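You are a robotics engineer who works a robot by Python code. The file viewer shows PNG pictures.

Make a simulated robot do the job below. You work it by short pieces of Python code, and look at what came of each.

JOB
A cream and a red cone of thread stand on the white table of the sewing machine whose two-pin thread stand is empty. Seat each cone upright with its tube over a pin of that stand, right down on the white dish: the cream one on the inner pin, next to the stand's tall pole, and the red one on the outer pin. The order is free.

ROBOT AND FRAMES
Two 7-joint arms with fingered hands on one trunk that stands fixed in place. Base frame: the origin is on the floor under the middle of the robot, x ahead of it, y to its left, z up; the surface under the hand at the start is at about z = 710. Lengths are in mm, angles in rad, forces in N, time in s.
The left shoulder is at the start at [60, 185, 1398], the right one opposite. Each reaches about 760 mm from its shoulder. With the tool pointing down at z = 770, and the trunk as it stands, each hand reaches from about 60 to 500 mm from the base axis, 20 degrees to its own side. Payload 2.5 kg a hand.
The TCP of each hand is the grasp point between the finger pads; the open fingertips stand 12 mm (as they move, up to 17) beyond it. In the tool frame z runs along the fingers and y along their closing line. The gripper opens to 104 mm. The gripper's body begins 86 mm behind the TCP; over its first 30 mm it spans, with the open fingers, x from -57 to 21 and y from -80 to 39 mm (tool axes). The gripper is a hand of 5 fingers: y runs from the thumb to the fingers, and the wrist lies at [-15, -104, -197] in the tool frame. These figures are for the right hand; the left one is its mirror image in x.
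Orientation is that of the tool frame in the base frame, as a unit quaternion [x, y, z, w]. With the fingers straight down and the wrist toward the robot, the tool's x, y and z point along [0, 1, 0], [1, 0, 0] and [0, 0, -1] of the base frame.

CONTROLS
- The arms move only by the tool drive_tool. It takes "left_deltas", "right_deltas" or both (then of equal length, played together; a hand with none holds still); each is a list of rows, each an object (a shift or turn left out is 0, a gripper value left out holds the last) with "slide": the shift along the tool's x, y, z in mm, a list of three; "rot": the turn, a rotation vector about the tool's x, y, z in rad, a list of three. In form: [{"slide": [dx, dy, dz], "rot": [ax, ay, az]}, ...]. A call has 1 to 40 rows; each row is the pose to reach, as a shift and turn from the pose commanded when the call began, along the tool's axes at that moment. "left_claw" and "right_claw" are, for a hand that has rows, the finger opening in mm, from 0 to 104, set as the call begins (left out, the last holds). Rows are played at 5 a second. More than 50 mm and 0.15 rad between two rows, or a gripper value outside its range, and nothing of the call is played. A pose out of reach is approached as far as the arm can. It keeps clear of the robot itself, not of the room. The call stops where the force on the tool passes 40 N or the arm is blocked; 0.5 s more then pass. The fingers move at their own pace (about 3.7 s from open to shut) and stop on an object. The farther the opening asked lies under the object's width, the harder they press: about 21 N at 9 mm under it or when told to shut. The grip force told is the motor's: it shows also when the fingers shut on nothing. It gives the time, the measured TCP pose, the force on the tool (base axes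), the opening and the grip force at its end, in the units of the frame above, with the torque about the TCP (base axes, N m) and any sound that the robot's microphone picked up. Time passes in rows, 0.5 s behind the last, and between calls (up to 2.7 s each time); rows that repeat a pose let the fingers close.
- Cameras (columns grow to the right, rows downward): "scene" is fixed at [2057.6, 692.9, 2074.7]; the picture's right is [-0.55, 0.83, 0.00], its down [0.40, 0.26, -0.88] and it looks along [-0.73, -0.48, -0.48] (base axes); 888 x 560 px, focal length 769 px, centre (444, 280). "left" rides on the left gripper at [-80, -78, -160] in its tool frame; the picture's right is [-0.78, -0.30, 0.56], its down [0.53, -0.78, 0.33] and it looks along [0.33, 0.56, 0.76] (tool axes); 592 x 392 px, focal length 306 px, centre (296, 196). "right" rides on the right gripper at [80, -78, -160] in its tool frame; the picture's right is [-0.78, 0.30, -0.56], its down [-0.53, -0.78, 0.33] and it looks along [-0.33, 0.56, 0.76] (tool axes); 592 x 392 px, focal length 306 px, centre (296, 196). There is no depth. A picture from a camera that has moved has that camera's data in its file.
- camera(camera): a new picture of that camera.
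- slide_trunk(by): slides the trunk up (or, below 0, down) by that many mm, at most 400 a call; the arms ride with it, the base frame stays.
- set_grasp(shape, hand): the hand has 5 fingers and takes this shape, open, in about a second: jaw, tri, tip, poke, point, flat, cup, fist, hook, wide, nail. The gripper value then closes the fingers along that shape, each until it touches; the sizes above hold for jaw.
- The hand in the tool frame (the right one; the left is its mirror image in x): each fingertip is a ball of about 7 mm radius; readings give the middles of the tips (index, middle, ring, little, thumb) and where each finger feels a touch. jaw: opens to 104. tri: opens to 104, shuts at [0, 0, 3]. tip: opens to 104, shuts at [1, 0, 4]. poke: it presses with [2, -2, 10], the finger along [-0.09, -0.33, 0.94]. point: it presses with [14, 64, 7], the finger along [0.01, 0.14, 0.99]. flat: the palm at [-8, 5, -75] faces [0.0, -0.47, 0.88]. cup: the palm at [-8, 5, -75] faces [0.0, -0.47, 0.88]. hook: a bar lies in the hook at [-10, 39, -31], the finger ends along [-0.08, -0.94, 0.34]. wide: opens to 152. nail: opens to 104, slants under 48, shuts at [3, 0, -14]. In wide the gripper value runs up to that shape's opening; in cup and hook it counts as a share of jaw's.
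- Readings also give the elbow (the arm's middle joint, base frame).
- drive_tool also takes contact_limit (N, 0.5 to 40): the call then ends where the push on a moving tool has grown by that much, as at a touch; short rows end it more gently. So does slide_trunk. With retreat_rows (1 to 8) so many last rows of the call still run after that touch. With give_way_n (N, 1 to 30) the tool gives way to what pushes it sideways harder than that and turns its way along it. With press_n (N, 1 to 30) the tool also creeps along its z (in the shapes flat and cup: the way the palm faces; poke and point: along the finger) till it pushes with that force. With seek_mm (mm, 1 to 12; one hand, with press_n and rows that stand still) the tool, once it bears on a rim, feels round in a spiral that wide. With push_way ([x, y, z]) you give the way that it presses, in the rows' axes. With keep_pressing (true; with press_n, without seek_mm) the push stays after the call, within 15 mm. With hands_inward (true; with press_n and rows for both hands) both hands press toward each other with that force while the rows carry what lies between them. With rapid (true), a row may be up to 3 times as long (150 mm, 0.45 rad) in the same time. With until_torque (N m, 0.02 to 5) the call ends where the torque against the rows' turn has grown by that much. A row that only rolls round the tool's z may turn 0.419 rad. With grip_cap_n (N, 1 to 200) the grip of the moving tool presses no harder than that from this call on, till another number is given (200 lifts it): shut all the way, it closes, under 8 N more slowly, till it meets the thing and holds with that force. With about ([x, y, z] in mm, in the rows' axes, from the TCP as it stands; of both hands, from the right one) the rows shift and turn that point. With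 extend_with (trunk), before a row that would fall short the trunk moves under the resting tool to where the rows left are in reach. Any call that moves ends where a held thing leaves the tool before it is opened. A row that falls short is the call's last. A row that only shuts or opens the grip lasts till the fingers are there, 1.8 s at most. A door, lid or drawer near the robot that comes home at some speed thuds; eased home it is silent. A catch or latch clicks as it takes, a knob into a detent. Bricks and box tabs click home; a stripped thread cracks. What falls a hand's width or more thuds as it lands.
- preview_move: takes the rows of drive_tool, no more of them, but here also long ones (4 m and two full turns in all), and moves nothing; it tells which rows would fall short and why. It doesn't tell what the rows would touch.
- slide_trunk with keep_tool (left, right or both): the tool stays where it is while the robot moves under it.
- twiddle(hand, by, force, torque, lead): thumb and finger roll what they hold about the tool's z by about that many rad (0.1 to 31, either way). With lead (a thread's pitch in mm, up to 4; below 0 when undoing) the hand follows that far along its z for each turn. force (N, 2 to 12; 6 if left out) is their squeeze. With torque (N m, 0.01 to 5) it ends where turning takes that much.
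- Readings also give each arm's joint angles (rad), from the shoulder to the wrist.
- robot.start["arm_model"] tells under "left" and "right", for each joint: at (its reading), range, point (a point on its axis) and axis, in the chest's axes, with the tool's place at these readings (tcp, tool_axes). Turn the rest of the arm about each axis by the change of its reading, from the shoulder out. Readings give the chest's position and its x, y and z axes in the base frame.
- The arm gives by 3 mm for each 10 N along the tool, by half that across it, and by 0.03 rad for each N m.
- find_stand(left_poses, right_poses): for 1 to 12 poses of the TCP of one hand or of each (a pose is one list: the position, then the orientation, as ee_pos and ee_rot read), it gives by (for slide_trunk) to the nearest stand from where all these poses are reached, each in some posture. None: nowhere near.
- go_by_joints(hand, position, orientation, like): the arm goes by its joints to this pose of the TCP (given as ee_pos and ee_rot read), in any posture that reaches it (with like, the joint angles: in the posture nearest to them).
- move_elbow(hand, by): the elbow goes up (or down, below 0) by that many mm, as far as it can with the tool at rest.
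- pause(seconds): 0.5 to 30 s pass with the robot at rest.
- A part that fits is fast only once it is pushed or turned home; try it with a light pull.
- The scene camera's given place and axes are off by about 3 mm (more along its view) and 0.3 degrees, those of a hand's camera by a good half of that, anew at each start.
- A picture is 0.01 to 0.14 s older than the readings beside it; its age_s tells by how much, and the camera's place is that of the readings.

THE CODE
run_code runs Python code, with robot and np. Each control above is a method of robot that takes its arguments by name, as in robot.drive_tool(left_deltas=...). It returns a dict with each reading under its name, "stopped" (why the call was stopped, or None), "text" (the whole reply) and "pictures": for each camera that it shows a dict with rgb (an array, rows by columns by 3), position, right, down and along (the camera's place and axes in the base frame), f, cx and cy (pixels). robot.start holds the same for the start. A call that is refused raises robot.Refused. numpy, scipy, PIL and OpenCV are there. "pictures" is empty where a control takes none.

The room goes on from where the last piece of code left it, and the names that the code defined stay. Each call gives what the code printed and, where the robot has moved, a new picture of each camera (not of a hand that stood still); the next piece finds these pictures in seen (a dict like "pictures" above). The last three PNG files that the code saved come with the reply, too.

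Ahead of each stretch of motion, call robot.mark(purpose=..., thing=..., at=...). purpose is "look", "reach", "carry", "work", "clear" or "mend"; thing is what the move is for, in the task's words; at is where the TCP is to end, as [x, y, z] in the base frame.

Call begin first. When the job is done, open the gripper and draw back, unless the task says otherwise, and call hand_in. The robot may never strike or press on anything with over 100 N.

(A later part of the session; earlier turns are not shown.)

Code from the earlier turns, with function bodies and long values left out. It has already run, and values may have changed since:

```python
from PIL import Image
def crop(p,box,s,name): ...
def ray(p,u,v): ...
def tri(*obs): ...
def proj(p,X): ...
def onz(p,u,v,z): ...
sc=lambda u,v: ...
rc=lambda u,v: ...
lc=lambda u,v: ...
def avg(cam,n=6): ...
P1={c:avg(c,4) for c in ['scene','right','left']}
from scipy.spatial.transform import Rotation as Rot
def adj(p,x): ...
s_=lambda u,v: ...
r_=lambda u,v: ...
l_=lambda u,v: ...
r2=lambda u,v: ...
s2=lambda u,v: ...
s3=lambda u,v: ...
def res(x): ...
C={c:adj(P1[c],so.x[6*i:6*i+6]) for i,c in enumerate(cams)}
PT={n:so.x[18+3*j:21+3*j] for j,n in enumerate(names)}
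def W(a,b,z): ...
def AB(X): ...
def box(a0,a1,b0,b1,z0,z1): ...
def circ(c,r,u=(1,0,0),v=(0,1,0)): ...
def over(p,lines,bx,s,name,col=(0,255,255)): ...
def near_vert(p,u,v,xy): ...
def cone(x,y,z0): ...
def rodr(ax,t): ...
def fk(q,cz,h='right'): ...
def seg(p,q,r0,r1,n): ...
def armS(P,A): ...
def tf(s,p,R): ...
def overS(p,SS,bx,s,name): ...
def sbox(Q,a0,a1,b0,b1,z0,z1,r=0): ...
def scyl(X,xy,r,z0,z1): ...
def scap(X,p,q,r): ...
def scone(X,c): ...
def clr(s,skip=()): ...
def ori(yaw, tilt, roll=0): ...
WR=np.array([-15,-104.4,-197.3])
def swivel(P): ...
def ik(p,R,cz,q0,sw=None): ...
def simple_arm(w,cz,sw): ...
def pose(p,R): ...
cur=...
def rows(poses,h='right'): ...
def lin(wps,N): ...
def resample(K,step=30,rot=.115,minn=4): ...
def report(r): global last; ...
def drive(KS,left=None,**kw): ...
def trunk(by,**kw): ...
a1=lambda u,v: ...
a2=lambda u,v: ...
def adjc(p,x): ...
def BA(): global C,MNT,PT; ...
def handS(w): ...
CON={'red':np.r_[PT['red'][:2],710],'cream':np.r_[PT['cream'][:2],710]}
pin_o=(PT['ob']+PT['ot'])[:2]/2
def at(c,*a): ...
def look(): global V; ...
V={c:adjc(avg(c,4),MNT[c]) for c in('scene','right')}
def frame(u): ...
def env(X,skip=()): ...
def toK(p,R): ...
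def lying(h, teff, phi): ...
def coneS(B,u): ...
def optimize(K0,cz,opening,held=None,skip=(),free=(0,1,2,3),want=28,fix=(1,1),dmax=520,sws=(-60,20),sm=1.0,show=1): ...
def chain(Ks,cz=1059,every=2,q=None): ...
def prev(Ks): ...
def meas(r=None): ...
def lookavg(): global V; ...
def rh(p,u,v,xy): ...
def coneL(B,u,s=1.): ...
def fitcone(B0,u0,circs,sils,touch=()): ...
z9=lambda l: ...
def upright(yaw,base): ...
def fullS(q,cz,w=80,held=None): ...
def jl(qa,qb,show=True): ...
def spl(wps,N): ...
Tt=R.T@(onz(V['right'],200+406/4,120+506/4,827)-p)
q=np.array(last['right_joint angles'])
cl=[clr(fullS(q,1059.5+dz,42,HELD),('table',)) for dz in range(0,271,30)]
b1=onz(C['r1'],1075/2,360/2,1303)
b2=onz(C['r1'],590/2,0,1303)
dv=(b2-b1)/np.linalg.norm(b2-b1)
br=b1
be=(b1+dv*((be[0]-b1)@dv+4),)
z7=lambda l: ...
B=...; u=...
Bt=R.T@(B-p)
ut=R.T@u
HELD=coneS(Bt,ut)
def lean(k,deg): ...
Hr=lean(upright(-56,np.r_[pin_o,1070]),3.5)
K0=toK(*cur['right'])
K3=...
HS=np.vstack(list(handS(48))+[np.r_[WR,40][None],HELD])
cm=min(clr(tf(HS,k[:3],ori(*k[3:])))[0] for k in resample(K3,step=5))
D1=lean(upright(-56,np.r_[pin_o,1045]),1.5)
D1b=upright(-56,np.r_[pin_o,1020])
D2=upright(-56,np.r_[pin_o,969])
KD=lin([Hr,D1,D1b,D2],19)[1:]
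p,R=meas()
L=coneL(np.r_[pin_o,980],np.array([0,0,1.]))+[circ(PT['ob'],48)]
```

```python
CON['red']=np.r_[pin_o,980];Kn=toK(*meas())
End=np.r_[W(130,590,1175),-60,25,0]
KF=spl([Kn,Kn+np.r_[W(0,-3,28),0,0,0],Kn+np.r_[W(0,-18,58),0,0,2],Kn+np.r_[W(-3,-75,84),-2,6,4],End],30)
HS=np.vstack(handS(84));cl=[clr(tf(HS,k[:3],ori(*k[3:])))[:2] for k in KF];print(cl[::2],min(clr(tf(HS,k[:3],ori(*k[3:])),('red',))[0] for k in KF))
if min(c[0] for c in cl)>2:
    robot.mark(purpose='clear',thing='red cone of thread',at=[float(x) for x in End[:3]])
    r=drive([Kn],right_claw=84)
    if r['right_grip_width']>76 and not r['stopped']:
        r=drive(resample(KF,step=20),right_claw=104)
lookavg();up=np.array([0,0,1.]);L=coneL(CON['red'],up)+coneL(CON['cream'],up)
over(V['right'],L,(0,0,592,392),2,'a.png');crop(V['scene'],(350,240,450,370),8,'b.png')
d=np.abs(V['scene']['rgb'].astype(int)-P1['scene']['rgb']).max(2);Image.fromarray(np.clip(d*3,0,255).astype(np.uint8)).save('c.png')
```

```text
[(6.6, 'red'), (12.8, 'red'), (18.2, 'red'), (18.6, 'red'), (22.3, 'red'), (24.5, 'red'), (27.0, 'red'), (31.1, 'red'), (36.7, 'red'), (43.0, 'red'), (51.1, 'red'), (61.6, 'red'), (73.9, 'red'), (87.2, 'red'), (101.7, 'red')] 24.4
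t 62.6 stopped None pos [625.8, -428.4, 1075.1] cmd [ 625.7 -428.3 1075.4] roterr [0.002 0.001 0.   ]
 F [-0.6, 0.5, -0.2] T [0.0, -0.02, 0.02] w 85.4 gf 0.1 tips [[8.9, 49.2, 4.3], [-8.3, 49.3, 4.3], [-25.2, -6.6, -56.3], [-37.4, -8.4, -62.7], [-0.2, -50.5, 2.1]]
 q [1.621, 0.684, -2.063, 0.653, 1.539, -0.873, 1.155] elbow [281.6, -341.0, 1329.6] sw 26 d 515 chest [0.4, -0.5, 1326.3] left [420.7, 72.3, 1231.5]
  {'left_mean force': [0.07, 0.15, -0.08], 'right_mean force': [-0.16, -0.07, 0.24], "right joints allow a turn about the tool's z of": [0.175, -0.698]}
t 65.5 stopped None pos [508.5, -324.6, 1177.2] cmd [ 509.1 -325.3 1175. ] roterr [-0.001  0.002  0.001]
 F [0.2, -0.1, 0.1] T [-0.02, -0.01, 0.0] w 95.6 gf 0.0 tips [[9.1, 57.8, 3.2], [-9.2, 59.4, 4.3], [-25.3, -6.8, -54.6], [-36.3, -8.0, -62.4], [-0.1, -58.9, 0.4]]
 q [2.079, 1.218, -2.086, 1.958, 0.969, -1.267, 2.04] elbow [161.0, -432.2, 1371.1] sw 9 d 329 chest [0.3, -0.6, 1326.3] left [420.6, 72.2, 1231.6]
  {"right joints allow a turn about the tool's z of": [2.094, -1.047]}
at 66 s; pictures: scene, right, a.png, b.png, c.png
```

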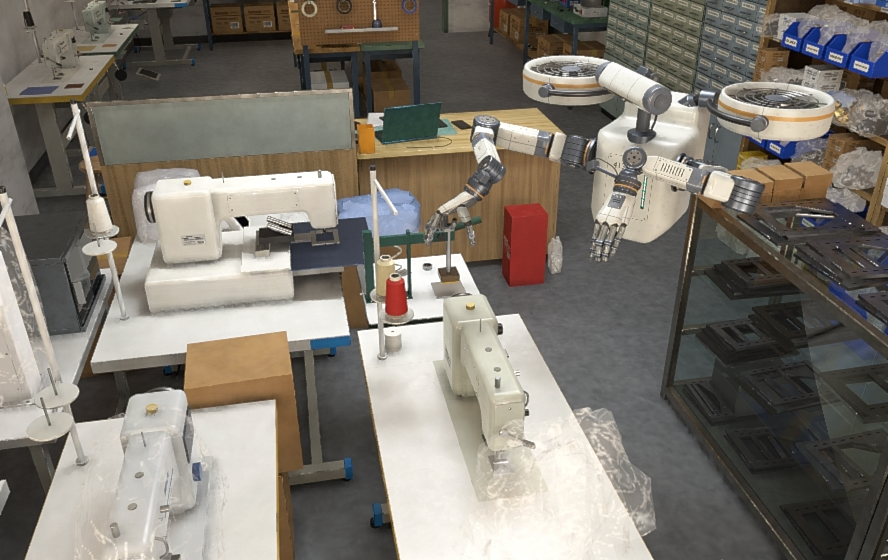

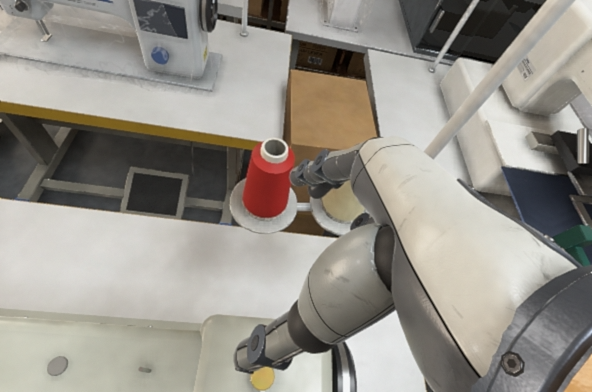

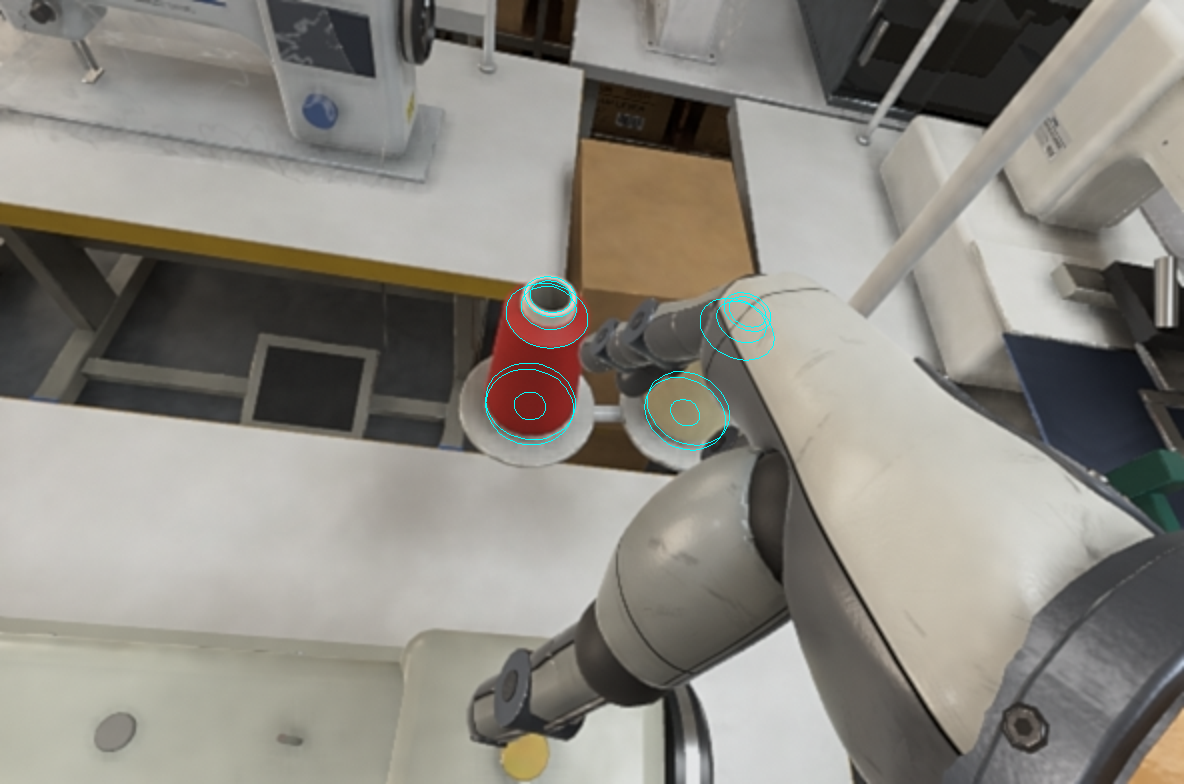

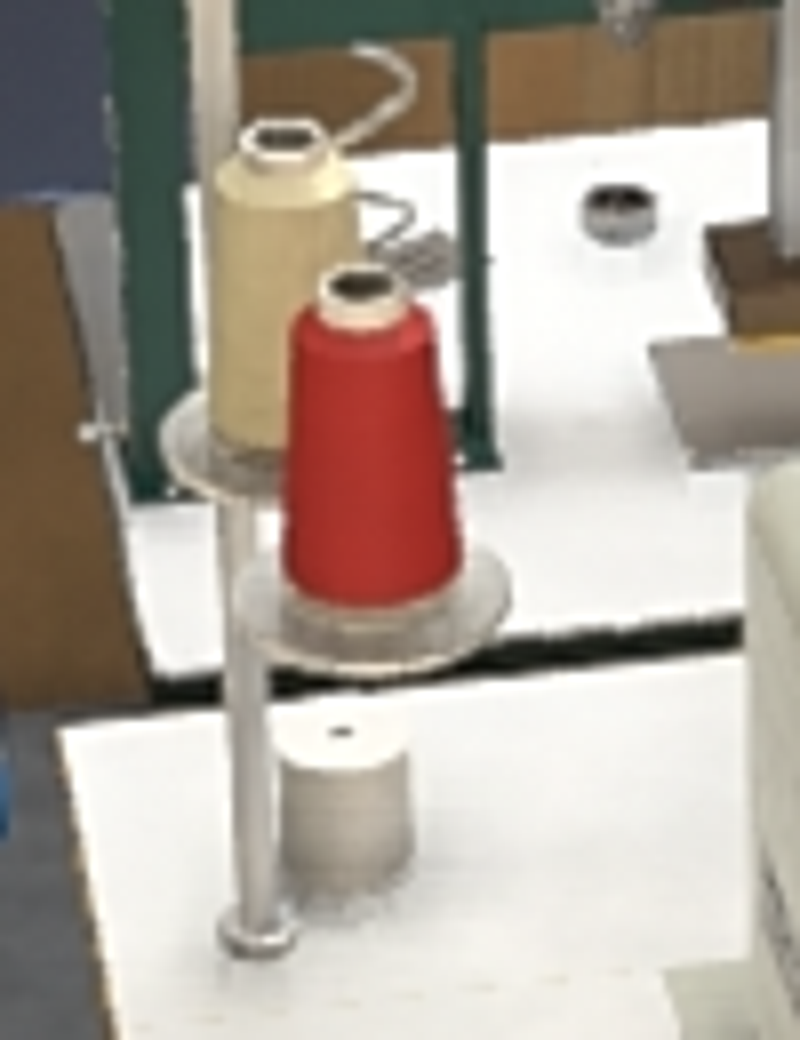

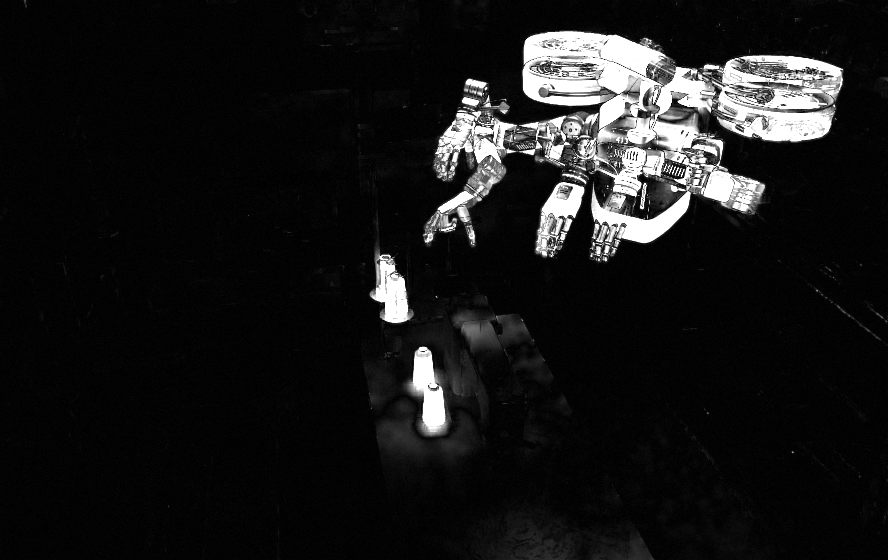

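Request:
hand_in()

```text
Handed in.
```

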